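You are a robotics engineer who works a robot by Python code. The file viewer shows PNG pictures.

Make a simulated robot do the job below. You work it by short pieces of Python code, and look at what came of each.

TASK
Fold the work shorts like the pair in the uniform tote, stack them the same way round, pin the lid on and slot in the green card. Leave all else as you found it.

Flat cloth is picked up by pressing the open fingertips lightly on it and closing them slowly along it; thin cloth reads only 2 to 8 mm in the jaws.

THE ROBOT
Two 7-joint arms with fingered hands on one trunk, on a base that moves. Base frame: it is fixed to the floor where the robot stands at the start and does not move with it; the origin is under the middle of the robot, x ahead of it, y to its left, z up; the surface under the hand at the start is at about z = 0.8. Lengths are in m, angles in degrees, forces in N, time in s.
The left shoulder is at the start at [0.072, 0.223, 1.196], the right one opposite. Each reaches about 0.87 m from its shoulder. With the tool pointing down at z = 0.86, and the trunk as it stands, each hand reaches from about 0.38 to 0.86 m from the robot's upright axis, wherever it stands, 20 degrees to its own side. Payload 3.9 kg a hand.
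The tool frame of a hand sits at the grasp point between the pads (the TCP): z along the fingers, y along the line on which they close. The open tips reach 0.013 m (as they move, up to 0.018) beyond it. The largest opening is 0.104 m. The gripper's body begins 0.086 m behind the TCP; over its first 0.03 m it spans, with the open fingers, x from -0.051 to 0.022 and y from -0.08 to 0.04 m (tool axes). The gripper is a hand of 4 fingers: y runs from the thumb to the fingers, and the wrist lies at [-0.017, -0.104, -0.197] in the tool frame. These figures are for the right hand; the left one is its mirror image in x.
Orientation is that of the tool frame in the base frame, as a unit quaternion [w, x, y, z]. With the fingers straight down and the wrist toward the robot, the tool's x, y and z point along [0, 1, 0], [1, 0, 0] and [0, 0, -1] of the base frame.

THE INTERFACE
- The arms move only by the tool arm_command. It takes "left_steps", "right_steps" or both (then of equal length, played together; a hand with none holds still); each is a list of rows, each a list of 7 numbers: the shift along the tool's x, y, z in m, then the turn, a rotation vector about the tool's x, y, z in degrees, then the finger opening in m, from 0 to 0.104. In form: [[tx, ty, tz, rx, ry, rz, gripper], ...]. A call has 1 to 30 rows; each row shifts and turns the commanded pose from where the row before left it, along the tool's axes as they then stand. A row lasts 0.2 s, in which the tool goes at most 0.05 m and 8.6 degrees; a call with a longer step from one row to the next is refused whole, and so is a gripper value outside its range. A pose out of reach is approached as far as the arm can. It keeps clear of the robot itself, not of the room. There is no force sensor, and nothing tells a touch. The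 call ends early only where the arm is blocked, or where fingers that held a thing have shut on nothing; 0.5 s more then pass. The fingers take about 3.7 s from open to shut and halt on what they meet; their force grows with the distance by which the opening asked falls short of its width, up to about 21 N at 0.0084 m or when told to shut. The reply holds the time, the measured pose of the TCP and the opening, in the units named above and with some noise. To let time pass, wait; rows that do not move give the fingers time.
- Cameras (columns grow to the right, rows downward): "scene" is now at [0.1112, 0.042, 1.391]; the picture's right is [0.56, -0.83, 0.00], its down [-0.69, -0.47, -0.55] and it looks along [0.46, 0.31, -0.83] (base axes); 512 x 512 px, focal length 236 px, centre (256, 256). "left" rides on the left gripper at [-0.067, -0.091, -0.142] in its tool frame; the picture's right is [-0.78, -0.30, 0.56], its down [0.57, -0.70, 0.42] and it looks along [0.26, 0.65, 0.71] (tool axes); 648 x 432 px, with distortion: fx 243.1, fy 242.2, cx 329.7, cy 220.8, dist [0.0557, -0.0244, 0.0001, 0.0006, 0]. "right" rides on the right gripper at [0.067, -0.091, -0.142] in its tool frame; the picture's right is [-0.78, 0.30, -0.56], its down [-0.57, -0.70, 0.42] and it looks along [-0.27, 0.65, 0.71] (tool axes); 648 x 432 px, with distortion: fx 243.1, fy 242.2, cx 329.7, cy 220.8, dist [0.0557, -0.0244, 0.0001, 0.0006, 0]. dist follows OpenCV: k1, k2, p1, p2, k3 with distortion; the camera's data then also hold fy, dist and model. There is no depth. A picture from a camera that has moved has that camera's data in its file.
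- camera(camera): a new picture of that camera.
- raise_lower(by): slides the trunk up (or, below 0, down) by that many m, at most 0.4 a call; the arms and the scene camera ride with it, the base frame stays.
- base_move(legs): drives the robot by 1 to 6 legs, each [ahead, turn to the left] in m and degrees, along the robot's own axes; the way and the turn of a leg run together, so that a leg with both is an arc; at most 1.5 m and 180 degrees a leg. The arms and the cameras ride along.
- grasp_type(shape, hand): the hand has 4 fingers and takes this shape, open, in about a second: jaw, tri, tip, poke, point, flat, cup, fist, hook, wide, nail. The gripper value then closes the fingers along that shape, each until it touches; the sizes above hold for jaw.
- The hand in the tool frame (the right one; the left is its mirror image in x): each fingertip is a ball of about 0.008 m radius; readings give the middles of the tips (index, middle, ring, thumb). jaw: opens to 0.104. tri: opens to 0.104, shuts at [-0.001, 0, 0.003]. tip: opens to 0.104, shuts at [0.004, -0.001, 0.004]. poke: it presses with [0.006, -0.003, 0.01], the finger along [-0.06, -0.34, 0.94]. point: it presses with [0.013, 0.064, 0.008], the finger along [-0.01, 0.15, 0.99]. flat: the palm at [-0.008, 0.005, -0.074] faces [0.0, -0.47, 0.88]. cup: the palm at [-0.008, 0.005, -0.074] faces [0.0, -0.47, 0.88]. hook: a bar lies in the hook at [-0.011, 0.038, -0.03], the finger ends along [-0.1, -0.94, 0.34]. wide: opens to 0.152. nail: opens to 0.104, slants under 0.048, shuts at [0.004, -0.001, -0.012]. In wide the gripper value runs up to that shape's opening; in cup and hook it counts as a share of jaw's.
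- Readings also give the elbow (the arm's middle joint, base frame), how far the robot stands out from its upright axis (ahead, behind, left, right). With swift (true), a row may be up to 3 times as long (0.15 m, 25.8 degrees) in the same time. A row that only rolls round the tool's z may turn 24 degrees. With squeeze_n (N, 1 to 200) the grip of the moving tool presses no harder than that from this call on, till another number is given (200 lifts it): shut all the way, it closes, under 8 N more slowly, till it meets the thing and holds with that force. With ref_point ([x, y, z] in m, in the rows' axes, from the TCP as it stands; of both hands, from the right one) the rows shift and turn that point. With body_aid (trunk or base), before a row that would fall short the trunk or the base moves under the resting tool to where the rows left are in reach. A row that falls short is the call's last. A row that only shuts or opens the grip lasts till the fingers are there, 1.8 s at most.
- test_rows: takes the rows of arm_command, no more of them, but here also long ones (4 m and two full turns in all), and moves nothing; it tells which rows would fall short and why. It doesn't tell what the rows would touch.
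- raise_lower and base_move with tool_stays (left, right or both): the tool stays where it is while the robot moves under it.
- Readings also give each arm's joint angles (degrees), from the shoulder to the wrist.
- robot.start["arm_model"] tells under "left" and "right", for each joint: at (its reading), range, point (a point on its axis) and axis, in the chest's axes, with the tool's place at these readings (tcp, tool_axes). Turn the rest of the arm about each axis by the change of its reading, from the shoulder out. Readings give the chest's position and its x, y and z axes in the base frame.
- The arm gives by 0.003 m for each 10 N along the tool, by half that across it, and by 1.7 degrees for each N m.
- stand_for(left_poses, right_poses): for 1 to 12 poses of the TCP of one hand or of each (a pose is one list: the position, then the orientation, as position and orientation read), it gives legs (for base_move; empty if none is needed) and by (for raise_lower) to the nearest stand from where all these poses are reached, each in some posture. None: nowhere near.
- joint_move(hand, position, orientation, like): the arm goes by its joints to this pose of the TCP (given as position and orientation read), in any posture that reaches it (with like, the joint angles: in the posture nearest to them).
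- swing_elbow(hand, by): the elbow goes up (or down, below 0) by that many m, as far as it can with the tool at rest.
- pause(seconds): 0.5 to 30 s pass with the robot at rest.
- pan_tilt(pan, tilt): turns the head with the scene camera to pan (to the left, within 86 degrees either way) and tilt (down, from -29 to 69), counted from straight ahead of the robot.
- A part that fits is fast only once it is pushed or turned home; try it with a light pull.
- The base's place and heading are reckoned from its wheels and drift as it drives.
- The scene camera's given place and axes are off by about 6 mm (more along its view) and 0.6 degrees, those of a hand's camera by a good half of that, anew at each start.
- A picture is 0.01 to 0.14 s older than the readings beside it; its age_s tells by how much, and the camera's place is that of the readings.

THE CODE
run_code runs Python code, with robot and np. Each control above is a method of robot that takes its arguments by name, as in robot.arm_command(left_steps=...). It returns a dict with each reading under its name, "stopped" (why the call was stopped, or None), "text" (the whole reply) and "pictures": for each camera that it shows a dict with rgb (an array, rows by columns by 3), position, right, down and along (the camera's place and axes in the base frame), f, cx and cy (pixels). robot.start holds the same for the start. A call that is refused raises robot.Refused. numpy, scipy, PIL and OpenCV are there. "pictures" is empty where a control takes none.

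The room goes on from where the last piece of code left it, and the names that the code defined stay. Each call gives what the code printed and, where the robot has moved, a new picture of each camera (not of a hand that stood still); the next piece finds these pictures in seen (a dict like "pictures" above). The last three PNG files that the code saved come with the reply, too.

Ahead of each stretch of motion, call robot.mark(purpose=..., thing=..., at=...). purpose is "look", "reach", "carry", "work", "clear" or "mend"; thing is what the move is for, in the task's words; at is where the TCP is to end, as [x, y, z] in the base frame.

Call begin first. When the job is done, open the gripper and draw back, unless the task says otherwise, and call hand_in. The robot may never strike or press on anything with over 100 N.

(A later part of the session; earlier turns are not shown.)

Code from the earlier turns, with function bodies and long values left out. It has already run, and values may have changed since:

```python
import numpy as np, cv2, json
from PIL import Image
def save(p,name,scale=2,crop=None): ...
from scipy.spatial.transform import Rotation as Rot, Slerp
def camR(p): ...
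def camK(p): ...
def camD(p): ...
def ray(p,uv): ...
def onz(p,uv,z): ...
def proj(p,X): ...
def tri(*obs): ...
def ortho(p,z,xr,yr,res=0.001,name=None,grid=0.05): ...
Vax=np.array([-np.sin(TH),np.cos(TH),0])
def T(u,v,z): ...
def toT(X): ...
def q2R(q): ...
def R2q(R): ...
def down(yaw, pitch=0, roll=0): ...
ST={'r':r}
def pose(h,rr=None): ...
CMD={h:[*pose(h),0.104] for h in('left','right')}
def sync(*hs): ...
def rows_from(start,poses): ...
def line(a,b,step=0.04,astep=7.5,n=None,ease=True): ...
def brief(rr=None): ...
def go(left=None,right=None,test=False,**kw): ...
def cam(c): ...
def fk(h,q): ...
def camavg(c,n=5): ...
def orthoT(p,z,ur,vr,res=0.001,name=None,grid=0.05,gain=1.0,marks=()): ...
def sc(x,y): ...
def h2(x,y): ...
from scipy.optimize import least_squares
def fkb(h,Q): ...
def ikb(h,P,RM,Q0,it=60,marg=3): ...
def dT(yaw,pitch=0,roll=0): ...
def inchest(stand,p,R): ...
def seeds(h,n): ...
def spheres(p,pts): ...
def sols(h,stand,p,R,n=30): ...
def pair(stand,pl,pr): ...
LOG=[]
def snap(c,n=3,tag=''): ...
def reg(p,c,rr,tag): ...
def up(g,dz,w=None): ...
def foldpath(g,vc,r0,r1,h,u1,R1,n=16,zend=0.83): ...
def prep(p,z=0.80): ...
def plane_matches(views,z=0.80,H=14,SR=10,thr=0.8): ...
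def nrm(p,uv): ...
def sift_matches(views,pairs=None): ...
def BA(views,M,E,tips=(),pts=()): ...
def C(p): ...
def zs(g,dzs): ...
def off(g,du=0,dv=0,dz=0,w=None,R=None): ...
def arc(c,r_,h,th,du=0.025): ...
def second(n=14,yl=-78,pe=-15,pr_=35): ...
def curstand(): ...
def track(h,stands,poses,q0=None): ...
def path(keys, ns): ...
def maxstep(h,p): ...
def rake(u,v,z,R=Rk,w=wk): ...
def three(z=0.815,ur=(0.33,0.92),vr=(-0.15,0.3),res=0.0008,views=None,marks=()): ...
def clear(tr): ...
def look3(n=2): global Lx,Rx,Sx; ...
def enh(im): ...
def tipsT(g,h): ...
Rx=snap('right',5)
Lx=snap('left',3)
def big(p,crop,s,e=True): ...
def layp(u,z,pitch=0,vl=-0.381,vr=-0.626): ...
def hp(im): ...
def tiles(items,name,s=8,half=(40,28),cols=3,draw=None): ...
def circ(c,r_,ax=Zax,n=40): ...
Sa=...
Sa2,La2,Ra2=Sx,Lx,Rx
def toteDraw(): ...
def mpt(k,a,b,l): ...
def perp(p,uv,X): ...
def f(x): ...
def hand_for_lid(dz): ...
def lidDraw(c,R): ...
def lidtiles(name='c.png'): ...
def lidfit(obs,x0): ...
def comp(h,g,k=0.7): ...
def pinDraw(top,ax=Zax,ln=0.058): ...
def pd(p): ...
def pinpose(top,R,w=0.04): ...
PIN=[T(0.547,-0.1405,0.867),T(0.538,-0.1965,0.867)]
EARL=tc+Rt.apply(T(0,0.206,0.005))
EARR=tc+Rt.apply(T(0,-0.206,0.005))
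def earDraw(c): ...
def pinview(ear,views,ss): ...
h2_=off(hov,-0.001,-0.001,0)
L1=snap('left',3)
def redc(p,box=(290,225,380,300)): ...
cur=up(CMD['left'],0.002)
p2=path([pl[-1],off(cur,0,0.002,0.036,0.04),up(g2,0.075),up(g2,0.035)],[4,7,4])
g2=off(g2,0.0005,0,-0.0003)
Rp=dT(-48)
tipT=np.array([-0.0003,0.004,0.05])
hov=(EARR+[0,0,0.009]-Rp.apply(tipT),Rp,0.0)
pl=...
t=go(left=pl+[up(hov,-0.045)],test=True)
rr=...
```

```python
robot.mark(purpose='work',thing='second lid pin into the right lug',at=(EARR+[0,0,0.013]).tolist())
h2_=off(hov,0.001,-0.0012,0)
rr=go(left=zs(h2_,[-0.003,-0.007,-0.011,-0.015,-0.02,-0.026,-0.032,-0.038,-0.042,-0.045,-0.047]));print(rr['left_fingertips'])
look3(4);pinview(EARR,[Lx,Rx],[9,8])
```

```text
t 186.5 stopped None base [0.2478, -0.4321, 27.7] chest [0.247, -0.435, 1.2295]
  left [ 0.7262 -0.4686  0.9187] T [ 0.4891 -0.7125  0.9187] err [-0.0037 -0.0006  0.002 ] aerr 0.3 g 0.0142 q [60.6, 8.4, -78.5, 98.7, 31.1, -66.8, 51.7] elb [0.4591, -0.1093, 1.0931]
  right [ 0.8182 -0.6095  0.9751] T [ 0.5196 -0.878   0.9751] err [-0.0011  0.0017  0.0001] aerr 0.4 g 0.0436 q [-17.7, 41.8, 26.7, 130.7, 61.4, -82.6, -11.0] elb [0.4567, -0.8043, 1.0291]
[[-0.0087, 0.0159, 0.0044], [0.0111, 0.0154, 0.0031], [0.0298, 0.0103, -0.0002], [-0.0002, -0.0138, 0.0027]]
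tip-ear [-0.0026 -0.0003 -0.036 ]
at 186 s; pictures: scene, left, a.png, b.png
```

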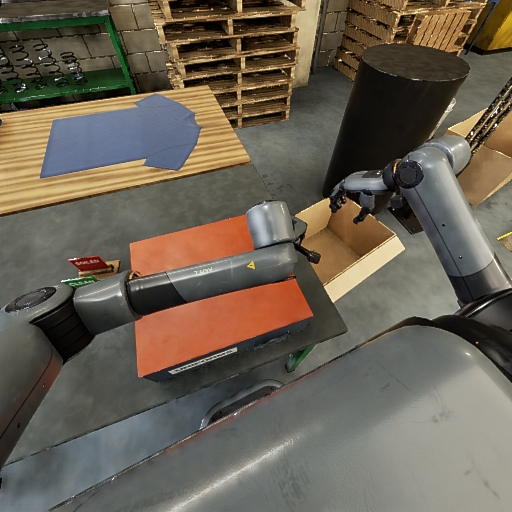

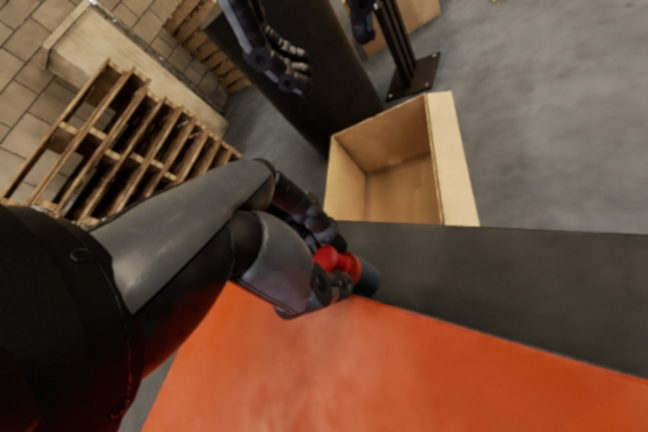

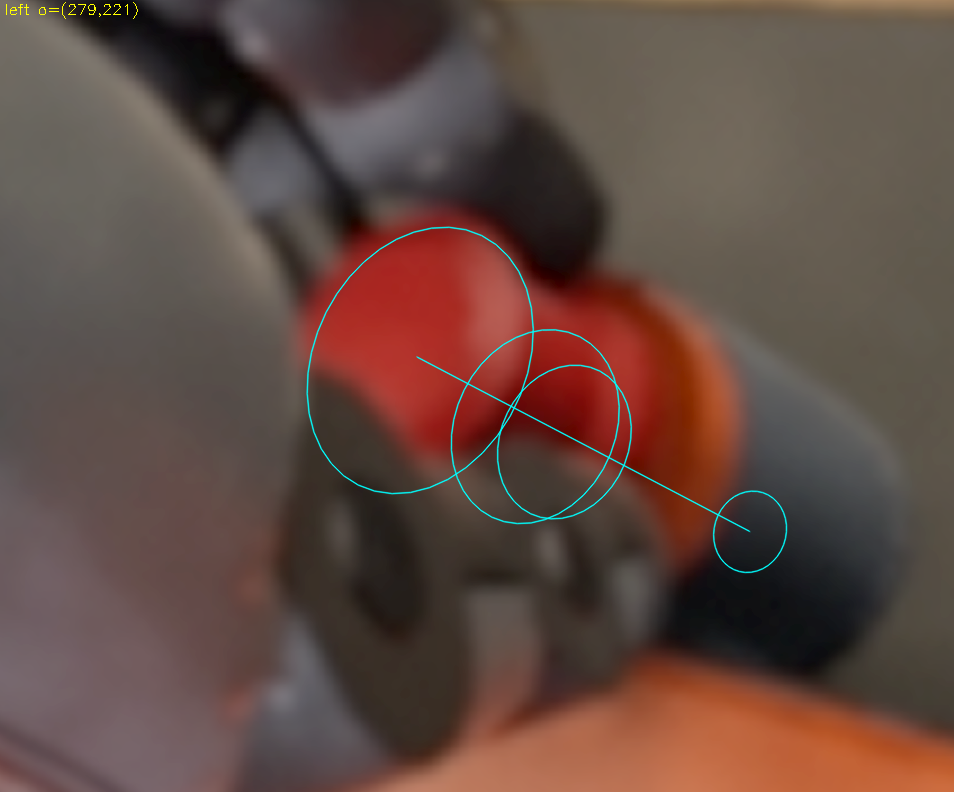

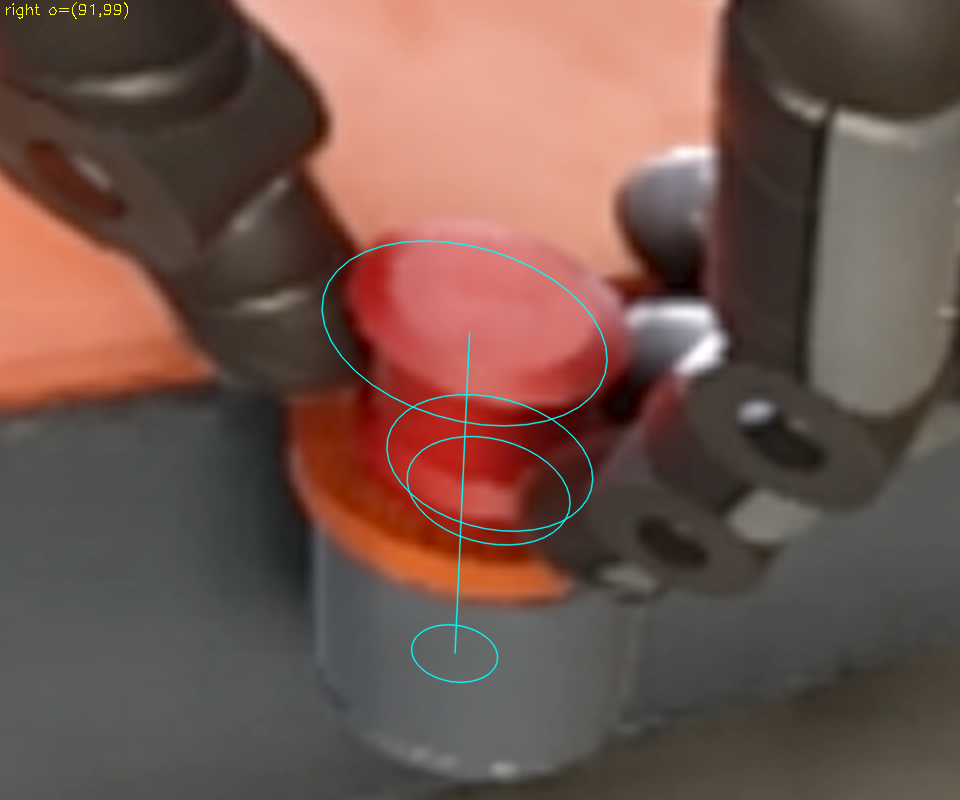

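```python
def box(u0,u1,v0,v1,z0,z1):
    top=np.array([T(u0,v0,z1),T(u0,v1,z1),T(u1,v1,z1),T(u1,v0,z1),T(u0,v0,z1)])
    return [top,np.array([T(u0,v0,z1),T(u0,v0,z0),T(u0,v1,z0),T(u0,v1,z1)])]
sl=T(0.316,-0.60,0.85)
tiles([(p,sl) for p in(LOG[88],LOG[82])],'a.png',s=5,half=(100,70),cols=2)
tiles([(p,sl) for p in(LOG[3],LOG[1])],'b.png',s=7,half=(66,30),cols=2)
Sl=[p for p in LOG if p['cam']=='scene'][-3]
tiles([(p,sl) for p in(Sl,Sa,LOG[2])],'c.png',s=10,half=(32,24),cols=3)
```

```text
at 186 s; pictures: a.png, b.png, c.png
```

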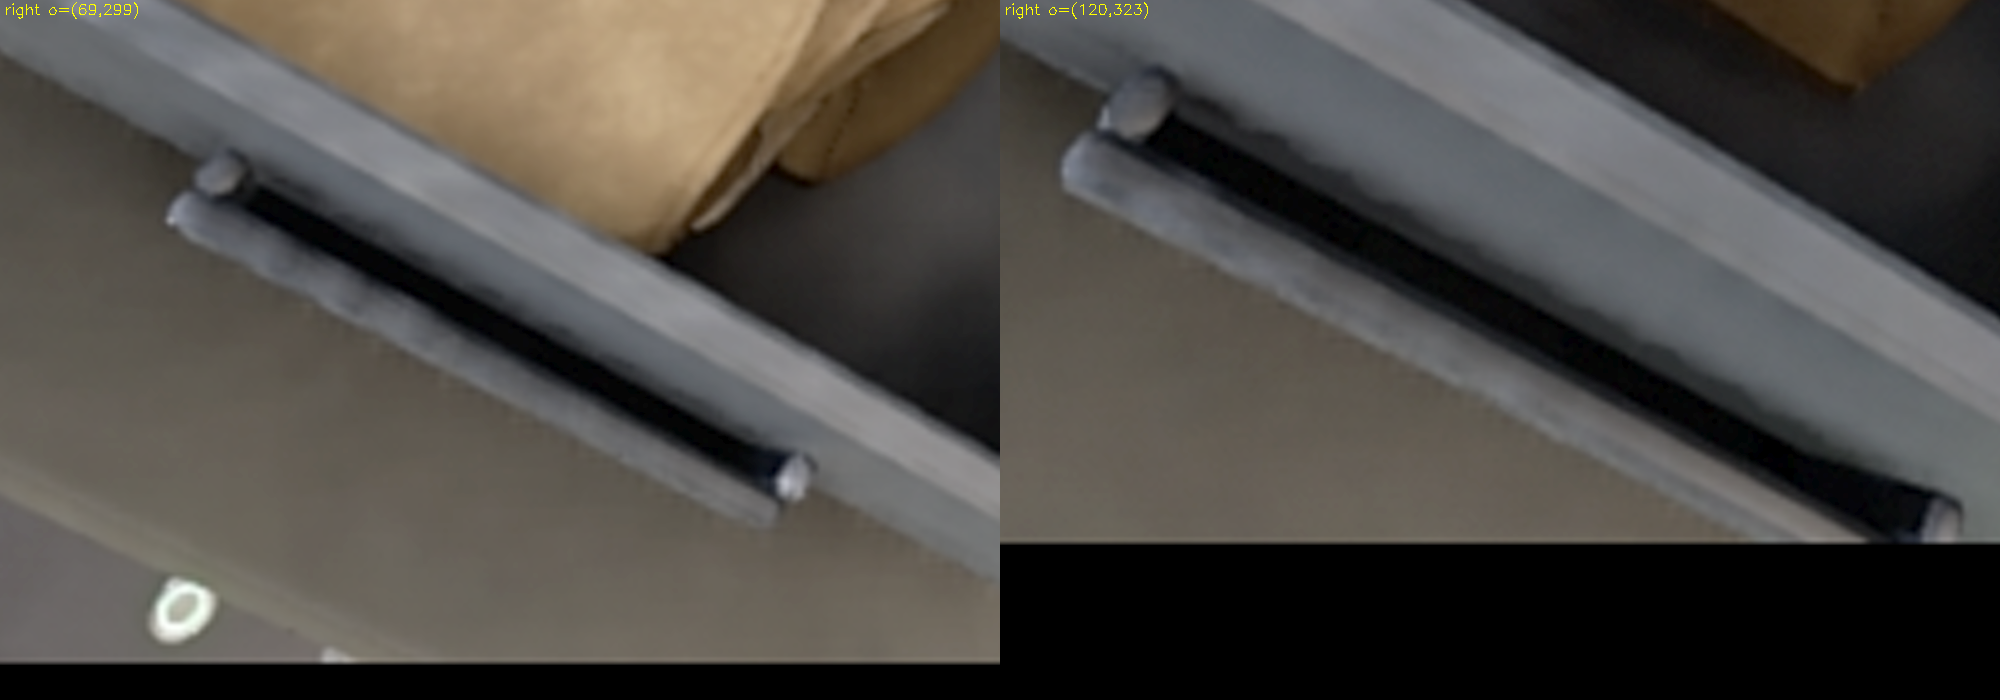

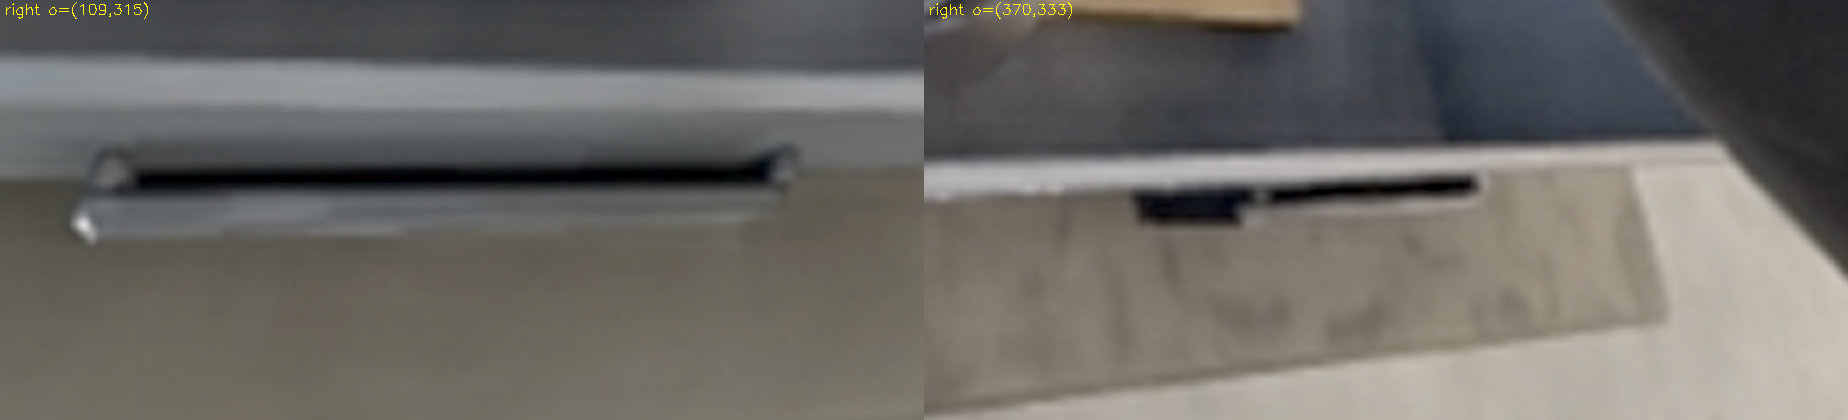

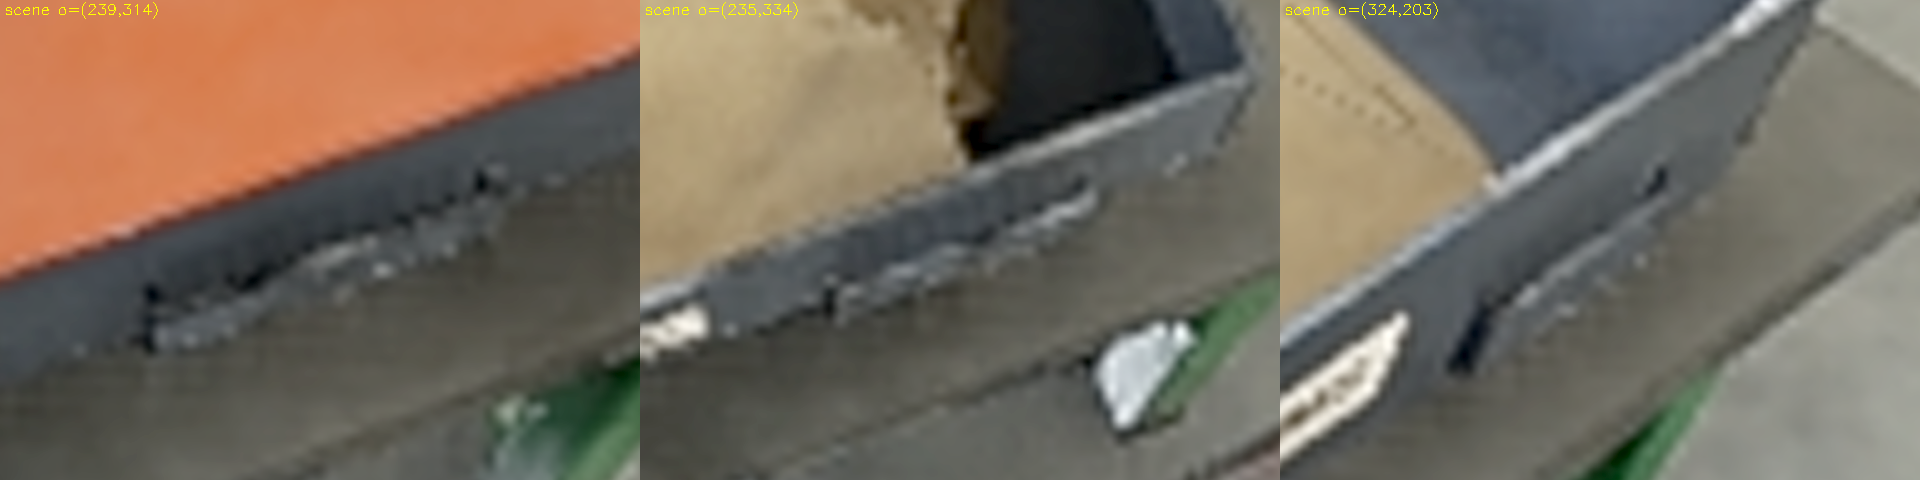

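```python
c1,c3,c88,c82=[C(LOG[i]) for i in(1,3,88,82)]
for n,o in[('railL',[(c3,(125.1,339.3)),(c1,(418.1,361))]),('railR',[(c3,(221.3,338.7)),(c1,(450.1,359.1))]),('lipL',[(c3,(120.5,344.5)),(c1,(415.1,363.4))])]:
    X,e=tri(*o);print(n,toT(X),e)
def onpl(p,uv,n,d):
    o,r_=ray(p,uv);return o+r_*(d-o@n)/(r_@n)
print('bottom',toT(onpl(c1,(400.4,362.3),Vax,-0.56)),toT(onpl(C(LOG[2]),(324+18.2,203+37.2),Vax,-0.56)))
for z in(0.835,0.84,0.845):
    print(z,[toT(onz(c88,uv,z)) for uv in((113,334),(227.4,394.6),(69+250/5,299+185/5),(69+775/5,299+470/5))],'gap',[toT(onz(c88,uv,z))[0].round(4) for uv in((69+500/5,299+322/5),(69+485/5,299+352/5),(69+472/5,299+378/5))])
CA=[T(0.620,-0.140,0.884),T(0.607,-0.215,0.884)]
def cardDraw(a,b,h=0.075): return [np.array([a-[0,0,h],a,b,b-[0,0,h],a-[0,0,h]])]
def cd(p):
    o=np.zeros(3) if p['stand']==3 else np.array([-0.0005,0.0052,0]);return cardDraw(CA[0]+o,CA[1]+o)
cm=(CA[0]+CA[1])/2-[0,0,0.03]
cand=[p for p in LOG if p['stand']==3 and p['cam']!='scene']
Rlid=[p for p in cand if p['cam']=='right' and abs(p['r']['right_position'][2]-0.9619)<0.001][0]
Llug=[p for p in cand if p['cam']=='left' and abs(p['r']['left_position'][2]-0.9182)<0.0003][0]
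tiles([(p,cm) for p in(La2,Llug,Rlid,LOG[78],LOG[1],LOG[4])],'a.png',s=5,half=(60,52),cols=3,draw=cd)
```

```text
railL [ 0.3207 -0.5576  0.848 ] [0.0011, 0.0011]
railR [ 0.3215 -0.6439  0.8481] [0.0006, 0.0006]
lipL [ 0.3171 -0.5553  0.843 ] [0.0006, 0.0006]
bottom [ 0.3182 -0.56    0.8082] [ 0.3187 -0.56    0.8119]
0.835 [array([ 0.3195, -0.5569,  0.835 ]), array([ 0.3191, -0.6478,  0.835 ]), array([ 0.32  , -0.5607,  0.835 ]), array([ 0.319 , -0.6449,  0.835 ])] gap [np.float64(0.3194), np.float64(0.3158), np.float64(0.3127)]
0.84 [array([ 0.3192, -0.5575,  0.84  ]), array([ 0.3189, -0.6464,  0.84  ]), array([ 0.3197, -0.5611,  0.84  ]), array([ 0.3188, -0.6435,  0.84  ])] gap [np.float64(0.3191), np.float64(0.3156), np.float64(0.3126)]
0.845 [array([ 0.319, -0.558,  0.845]), array([ 0.3186, -0.645 ,  0.845 ]), array([ 0.3195, -0.5616,  0.845 ]), array([ 0.3185, -0.6422,  0.845 ])] gap [np.float64(0.3189), np.float64(0.3154), np.float64(0.3125)]
at 186 s; pictures: a.png
```

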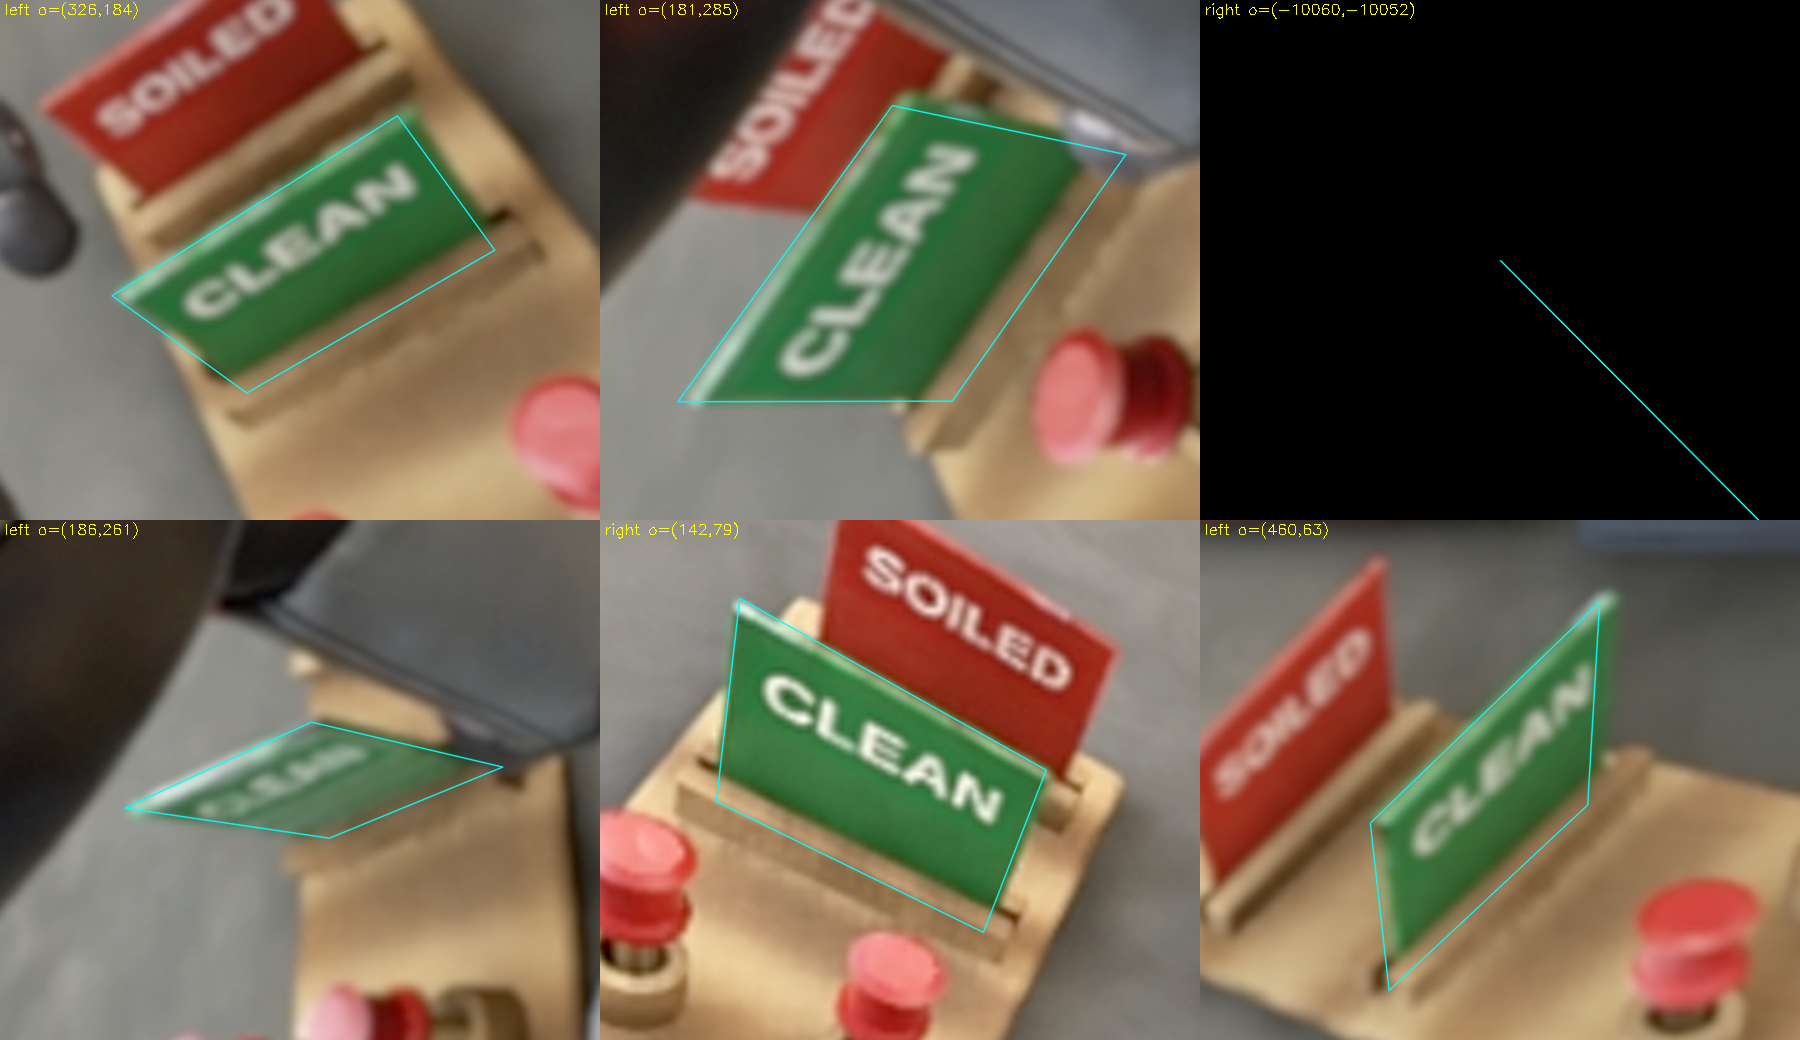

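```python
CA=[T(0.6185,-0.1415,0.883),T(0.6065,-0.2175,0.883)]
Rc=dT(-9);gc=((CA[0]+CA[1])/2+[0,0,-0.0075]-Rc.apply([0.002,0.001,0.0028]),Rc,0.03)
s0=curstand()
for d in(0.16,0.2,0.24,0.28):
    st=(s0[0]-d,s0[1]-d*0.087,5,s0[3]);a=(gc[0]+T(-d,-d*0.087,0.12),Rc,0);b=(T(0.305,-0.6,0.97),dT(0,14),0)
    seq=line(CMD['left'],up(gc,0.12),n=10);more=line(a,b,n=10)+[up(b,-0.05)]
    tr=track('left',[s0]*10+[st]*11,seq+more);print(d,tr[-2][0].round(),tr[-1][0].round(),'%.3f'%max(o[1] for o in tr),tr[-1][2].round(2))
cur=up(CMD['left'],0.0015)
pl=[up(cur,0,w) for w in(0.015,0.024,0.032,0.04)]
p2=path([pl[-1],off(cur,0,0.002,0.04,0.04),(T(0.56,-0.58,0.99),dT(-38),0.035),(T(0.605,-0.27,0.975),dT(-15),0.03),up(gc,0.055),up(gc,0.028)],[4,5,8,4,3])
print(maxstep('left',pl+p2));t=go(left=pl+p2+[gc],test=True)
if 'every row is in reach' in t['text']:
    robot.mark(purpose='clear',thing='second lid pin',at=up(cur,0.04)[0].tolist())
    rr=go(left=pl)
    robot.mark(purpose='reach',thing='green card',at=gc[0].tolist())
    rr=go(left=p2);look3(5);Lc=Lx
    tiles([(Lx,cm)],'a.png',s=6,half=(80,80),cols=1,draw=cardDraw(*CA))
    tiles([(Rx,EARR)],'b.png',s=8,half=(50,50),cols=1,draw=pinDraw(EARR+[0,0,0.022])[:2])
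```

```text
0.16 [  51.   16.  -83.  121.   -1. -108.   93.] [  48.   17.  -88.  117.   -4. -102.   97.] 0.000 [ 0.18 -0.24  1.04]
0.2 [  53.   17.  -80.  117.    2. -102.   91.] [ 50.  18. -85. 113.  -2. -97.  95.] 0.000 [ 0.15 -0.24  1.05]
0.24 [ 54.  19. -77. 112.   5. -97.  89.] [ 52.  19. -82. 108.   1. -92.  93.] 0.000 [ 0.11 -0.24  1.06]
0.28 [ 56.  19. -75. 107.   7. -92.  87.] [ 53.  19. -80. 102.   3. -87.  90.] 0.000 [ 0.08 -0.24  1.07]
(np.float64(0.044), np.float64(3.3))
every row is in reach
left fingertips at the last pose, as now bent (base frame): [[0.65, 0.066, 0.874], [0.646, 0.084, 0.875], [0.636, 0.101, 0.878], [0.619, 0.066, 0.875]]
t 188.7 stopped None base [0.2478, -0.4321, 27.7] chest [0.2468, -0.4347, 1.2294]
  left [ 0.7257 -0.4679  0.9173] T [ 0.4889 -0.7117  0.9173] err [-0.0042  0.0001 -0.0009] aerr 0.5 g 0.0451 q [60.7, 8.4, -78.5, 98.8, 31.4, -67.1, 51.6] elb [0.4591, -0.1093, 1.0931]
  right [ 0.8181 -0.6092  0.9752] T [ 0.5196 -0.8777  0.9752] err [-0.0012  0.002   0.0002] aerr 0.3 g 0.0436 q [-17.7, 41.8, 26.7, 130.7, 61.4, -82.6, -11.0] elb [0.4567, -0.8043, 1.0291]
t 194.0 stopped None base [0.2478, -0.4321, 27.7] chest [0.247, -0.4346, 1.2295]
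  left [0.6327 0.0693 0.906 ] T [ 0.6104 -0.1802  0.906 ] err [-0.0011  0.0007 -0.0003] aerr 0.4 g 0.0315 q [26.0, 72.9, -45.1, 115.3, 44.4, -48.6, 41.6] elb [0.1779, 0.0749, 1.1551]
  right [ 0.8182 -0.6091  0.9752] T [ 0.5198 -0.8777  0.9752] err [-0.0011  0.0021  0.0002] aerr 0.4 g 0.0436 q [-17.7, 41.8, 26.7, 130.7, 61.4, -82.6, -11.0] elb [0.4567, -0.8043, 1.0291]
at 194 s; pictures: scene, left, a.png, b.png
```

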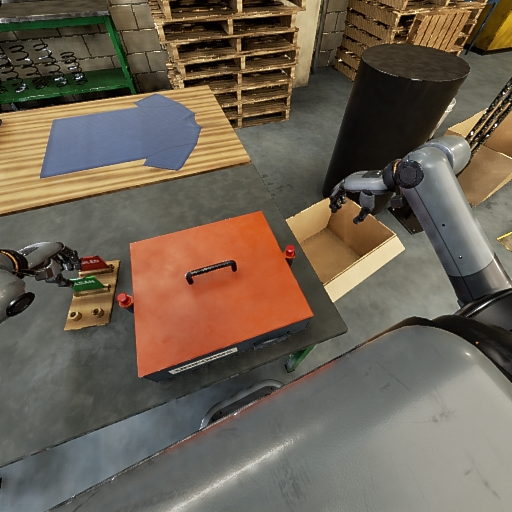

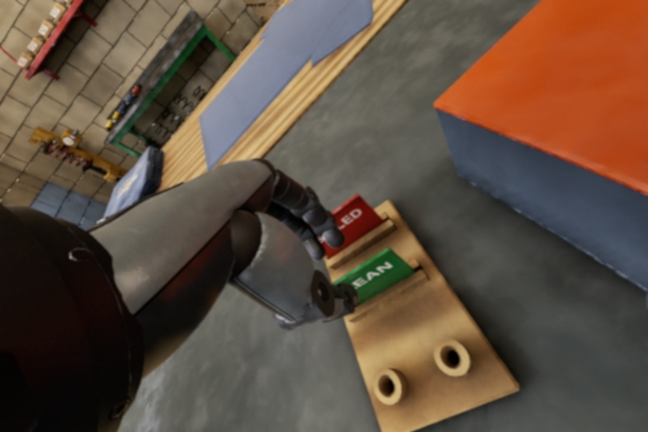

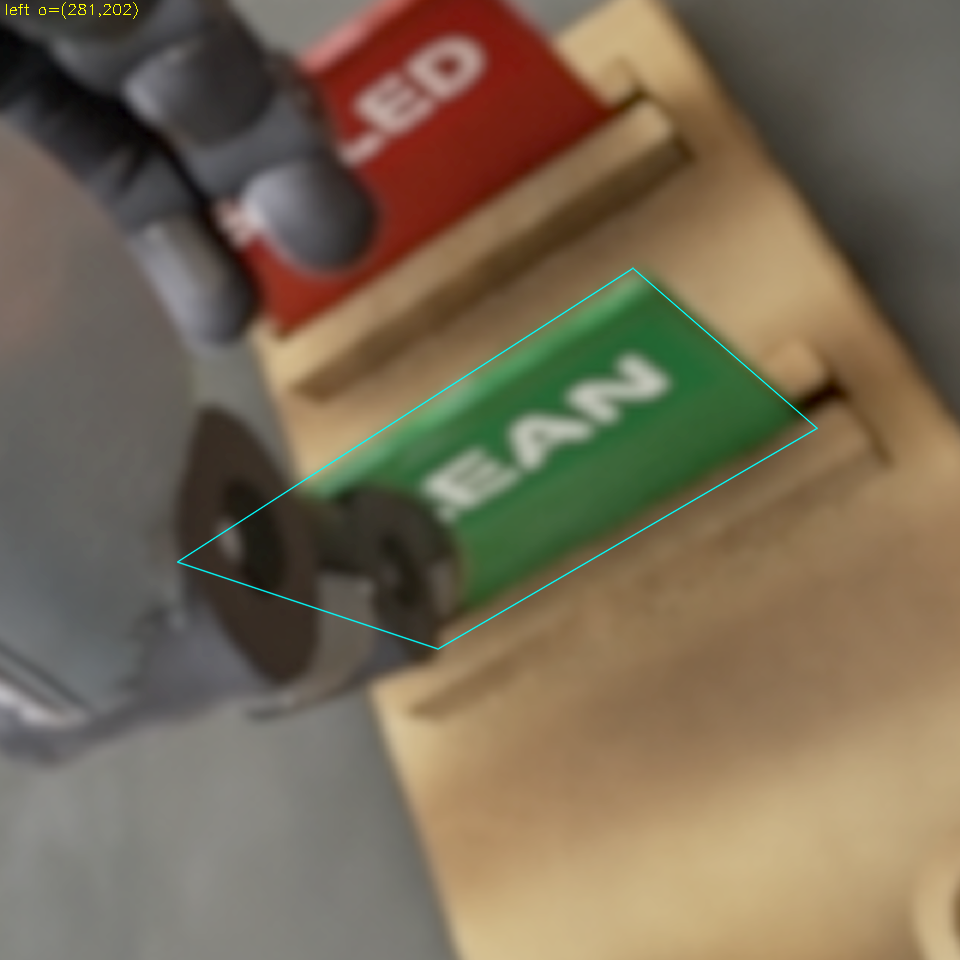

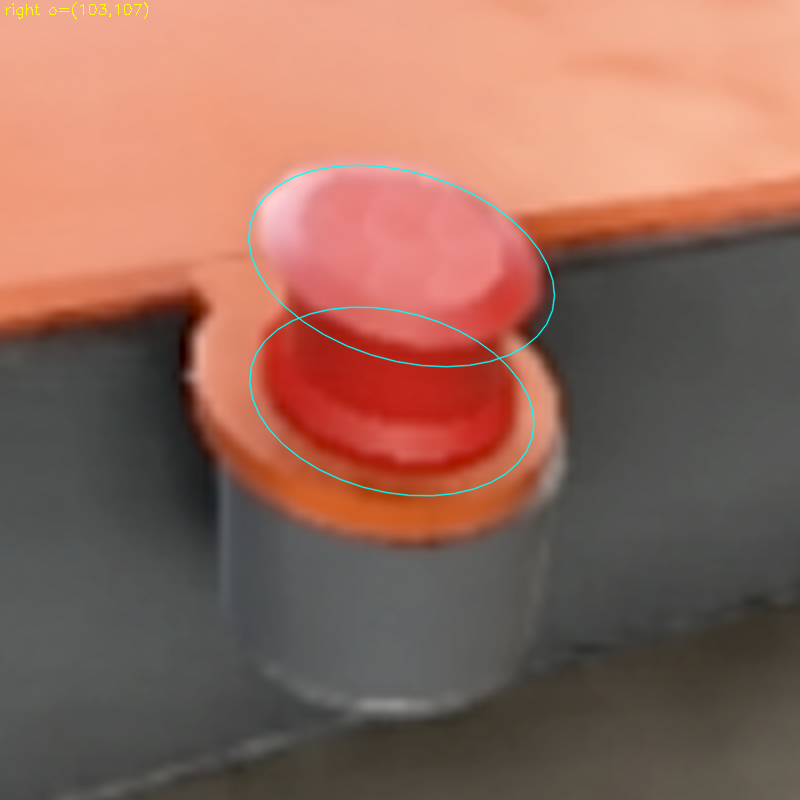

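```python
gc2=off(gc,0.0005,0,-0.0005)
rr=go(left=zs(gc2,[0.02,0.012,0.006,0.002,0])+[up(gc2,0,w) for w in(0.024,0.018,0.012,0.007,0.0,0.0)],squeeze_n=8)
print(rr['left_fingertips']);Lg=snap('left',3)
robot.mark(purpose='carry',thing='green card',at=T(0.311,-0.601,0.917).tolist())
rr=go(left=[up(gc2,d,0) for d in(0.003,0.009,0.018,0.03,0.046,0.064,0.082,0.098,0.11,0.116)])
print(rr['left_fingertips']);look3(5)
pg,Rg_=pose('left',Lg['r'])
CT=Rg_.inv().apply(np.array([CA[0],CA[1],CA[1]-[0,0,0.075],CA[0]-[0,0,0.075],CA[0]])-pg);print(CT)
def cardD(p):
    pp,RR=pose('left',p['r']);return [pp+RR.apply(CT)]
tiles([(Lg,pg-[0,0,0.02]),(Lx,pose('left')[0]-[0,0,0.02])],'a.png',s=7,half=(66,56),cols=2,draw=cardD)
```

```text
t 198.9 stopped None base [0.2478, -0.4321, 27.7] chest [0.2469, -0.4345, 1.2295]
  left [0.6325 0.0693 0.8785] T [ 0.6102 -0.1802  0.8785] err [-0.0018  0.0005  0.0007] aerr 0.5 g 0.0015 q [24.4, 70.2, -46.6, 112.5, 40.8, -46.5, 41.6] elb [0.1793, 0.0735, 1.1367]
  right [ 0.8181 -0.6091  0.9752] T [ 0.5197 -0.8776  0.9752] err [-0.0012  0.0021  0.0002] aerr 0.4 g 0.0436 q [-17.7, 41.8, 26.7, 130.7, 61.4, -82.6, -11.0] elb [0.4567, -0.8043, 1.0291]
[[-0.0069, 0.0077, 0.0038], [0.0109, 0.0074, 0.0042], [0.0302, 0.0071, 0.0014], [0.0006, -0.0087, 0.0021]]
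t 201.4 stopped None base [0.2478, -0.4321, 27.7] chest [0.247, -0.4345, 1.2289]
  left [0.6327 0.0691 0.9944] T [ 0.6104 -0.1804  0.9944] err [-0.0016  0.0003  0.0006] aerr 0.4 g 0.001 q [31.9, 80.6, -39.7, 121.4, 57.0, -54.9, 40.2] elb [0.1744, 0.0849, 1.2011]
  right [ 0.8182 -0.6091  0.9752] T [ 0.5198 -0.8777  0.9752] err [-0.0011  0.0021  0.0002] aerr 0.4 g 0.0436 q [-17.7, 41.9, 26.7, 130.7, 61.4, -82.7, -10.9] elb [0.4568, -0.8059, 1.0284]
[[-0.0069, 0.0077, 0.0038], [0.0112, 0.0075, 0.0043], [0.0304, 0.0032, 0.0001], [-0.0015, -0.0077, 0.0016]]
[[ 0.0395  0.002  -0.0042]
 [-0.0374  0.0023 -0.0048]
 [-0.0379  0.0021  0.0702]
 [ 0.039   0.0018  0.0708]
 [ 0.0395  0.002  -0.0042]]
at 201 s; pictures: scene, left, a.png
```

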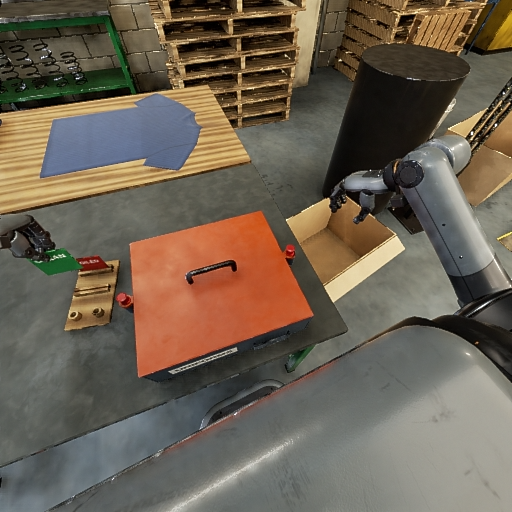

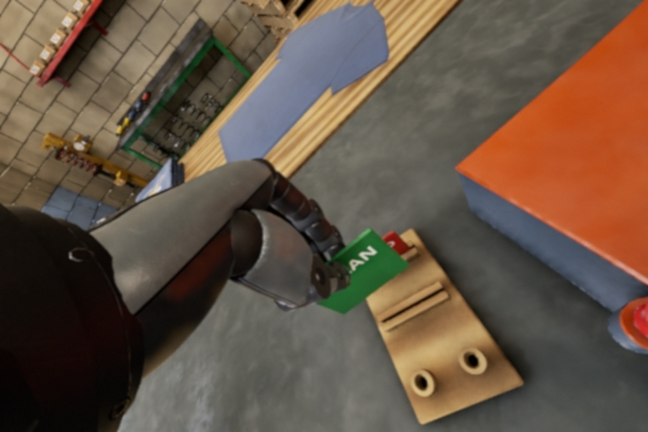

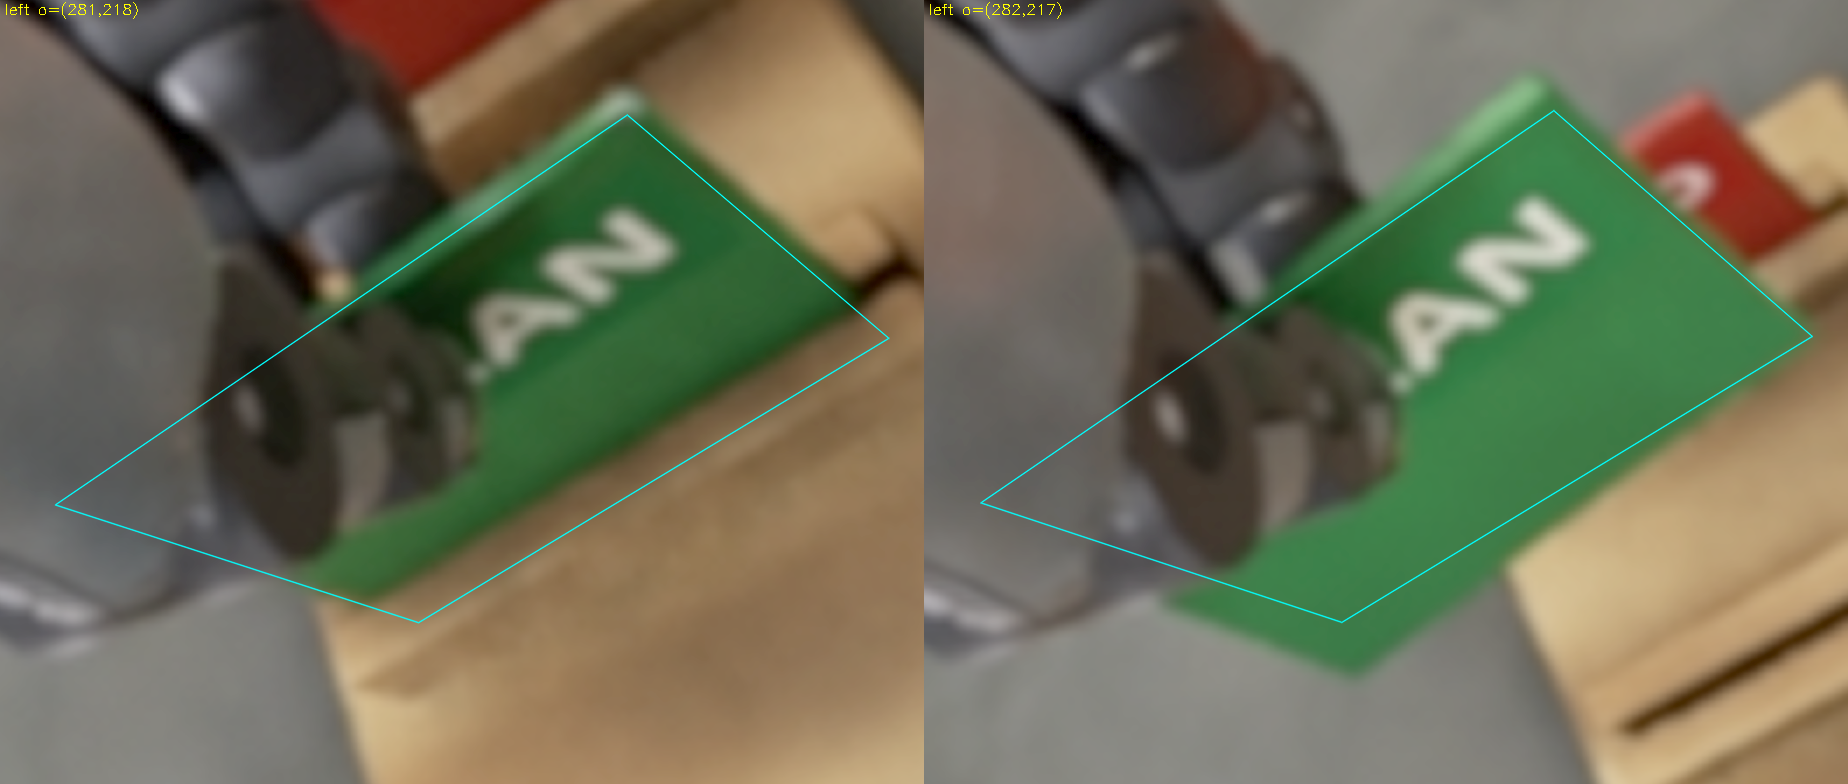

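```python
tiles([(Sx,pose('left')[0]-[0,0,0.04])],'a.png',s=14,half=(36,26),cols=1,draw=cardD)
ims=[orthoT(C(LOG[i]),0.0,(-0.9,0.4),(-1.2,0.2),0.0025,grid=0.2,marks=[(-0.42,-0.3),(-0.42,-0.75),(0.08,-0.3),(0.08,-0.75)]) for i in(11,21,25)]
Image.fromarray(np.hstack(ims)).save('o1.png')
```

```text
at 201 s; pictures: a.png, o1.png
```

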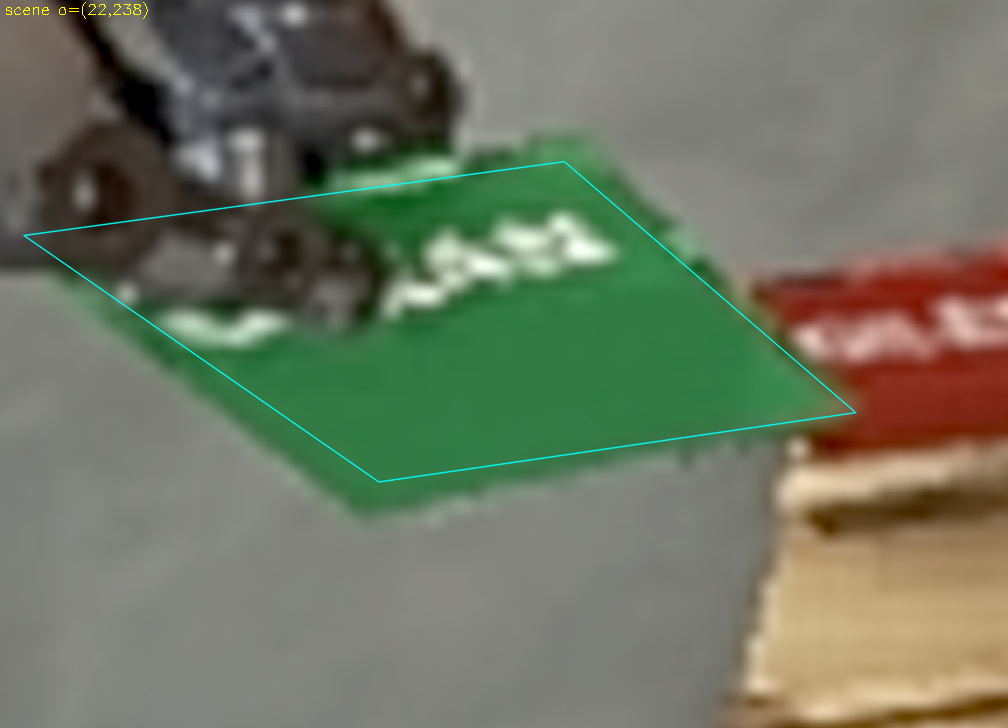

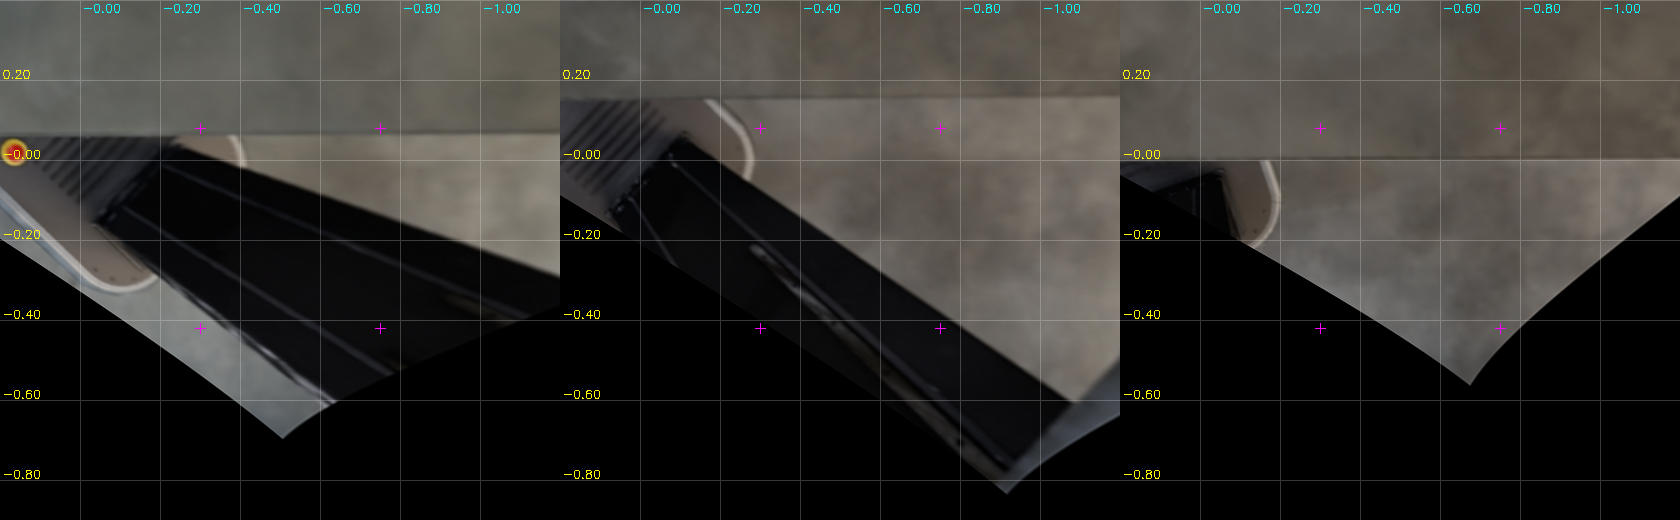

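```python
CW,CH=0.0775,0.075
CM={'TL':[CW/2,-0.0015,0],'TR':[-CW/2,-0.0015,0],'BR':[-CW/2,-0.0015,CH],'BL':[CW/2,-0.0015,CH]}
def cardfit(obs):
    def g(x):
        Rk_=Rot.from_rotvec(x[3:],degrees=True);out=[]
        for p,k,uv in obs:
            pp,RR=pose('left',p['r']);out.append(perp(p,uv,pp+RR.apply(x[:3]+Rk_.apply(CM[k]))))
        return np.r_[np.concatenate(out),(x[:3]-[0.001,0.0005,-0.0045])/[0.003,0.0015,0.002],x[3:]/[8,2,8]]
    r_=least_squares(g,[0.001,0.001,-0.0045,0,0,0]);print('card in tool',r_.x,np.abs(r_.fun).max());return r_.x[:3],Rot.from_rotvec(r_.x[3:],degrees=True)
ct,cR_=cardfit([(Lx,'TR',(370.4,229.9)),(Lx,'BR',(408.9,265.3)),(Lx,'BL',(343.6,314.6)),(Sx,'TR',(62.7,248.4)),(Sx,'BR',(82.7,268)),(Sx,'BL',(47.9,275.3))])
def setCT():
    global CT
    CT=ct+cR_.apply([CM[k] for k in('TL','TR','BR','BL','TL')])
setCT()
def hand_for_card(bottom,alpha,yaw=-0.1):
    RR=dT(yaw,alpha)*cR_.inv();return (bottom-RR.apply(ct+cR_.apply([0,0,CH])),RR,0.0)
ST['r']=robot.base_move(legs=[[-0.22,0]]);ST['stand']=4;sync();brief()
hv=hand_for_card(T(0.309,-0.601,0.875),8)
pl=path([CMD['left'],(T(0.315,-0.40,0.998),hv[1],0),off(hv,-0.004,0.02,0.03),hv],[7,6,4])
print(maxstep('left',pl));t=go(left=pl+[up(hv,-0.03)],test=True)
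if 'every row is in reach' in t['text']:
    rr=go(left=pl);print(rr['left_fingertips']);look3(6)
SL=[0.316,0.322,-0.6425,-0.560,0.812,0.846]
def slotview(s=7):
    dr=lambda p:cardD(p)+box(*SL)+[np.linspace(T(SL[1],-0.7,0.905),T(SL[1],-0.5,0.905),20)]
    c=T(0.318,-0.601,0.87)
    tiles([(Lx,c)],'a.png',s=7,half=(76,70),cols=1,draw=dr);tiles([(Rx,c)],'b.png',s=8,half=(60,60),cols=1,draw=dr);tiles([(Sx,c)],'c.png',s=13,half=(38,34),cols=1,draw=dr)
slotview()
```

```text
card in tool [ 0.001   0.0013 -0.0053  2.0246 -0.0192 -6.4719] 0.8089864490120603
t 203.4 stopped None base [0.051, -0.5357, 27.6] chest [0.0508, -0.5361, 1.2309]
  left [ 0.4357 -0.0313  0.9955] T [ 0.3899 -0.197   0.9955] err [0. 0. 0.] aerr 0.0 g 0.0007 q [32.2, 80.4, -39.8, 121.1, 57.6, -55.1, 39.9] elb [-0.019, -0.0148, 1.199]
  right [ 0.6212 -0.7103  0.975 ] T [ 0.299 -0.895  0.975] err [0. 0. 0.] aerr 0.0 g 0.0436 q [-17.7, 41.9, 26.7, 130.7, 61.4, -82.7, -10.9] elb [0.2599, -0.9051, 1.0265]
(np.float64(0.038), np.float64(2.3))
every row is in reach
left fingertips at the last pose, as now bent (base frame): [[0.519, -0.445, 0.909], [0.513, -0.428, 0.909], [0.504, -0.411, 0.913], [0.501, -0.443, 0.909]]
t 207.2 stopped None base [0.051, -0.5357, 27.6] chest [0.052, -0.5376, 1.2296]
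  left [ 0.5083 -0.4413  0.9414] T [ 0.2986 -0.6033  0.9414] err [ 0.001  -0.0011 -0.0024] aerr 0.2 g 0.0007 q [48.5, 18.4, -77.6, 114.1, 3.5, -93.7, 82.6] elb [0.2038, -0.1687, 1.054]
  right [ 0.6223 -0.7103  0.9741] T [ 0.3    -0.8954  0.9741] err [ 0.0011  0.     -0.0009] aerr 0.0 g 0.0436 q [-17.7, 41.8, 26.7, 130.7, 61.4, -82.7, -10.9] elb [0.2617, -0.9049, 1.0315]
[[-0.0069, 0.0077, 0.0038], [0.0112, 0.0075, 0.0043], [0.0304, 0.0032, 0.0001], [-0.0005, -0.0081, 0.0015]]
at 207 s; pictures: scene, right, left, a.png, b.png, c.png
```

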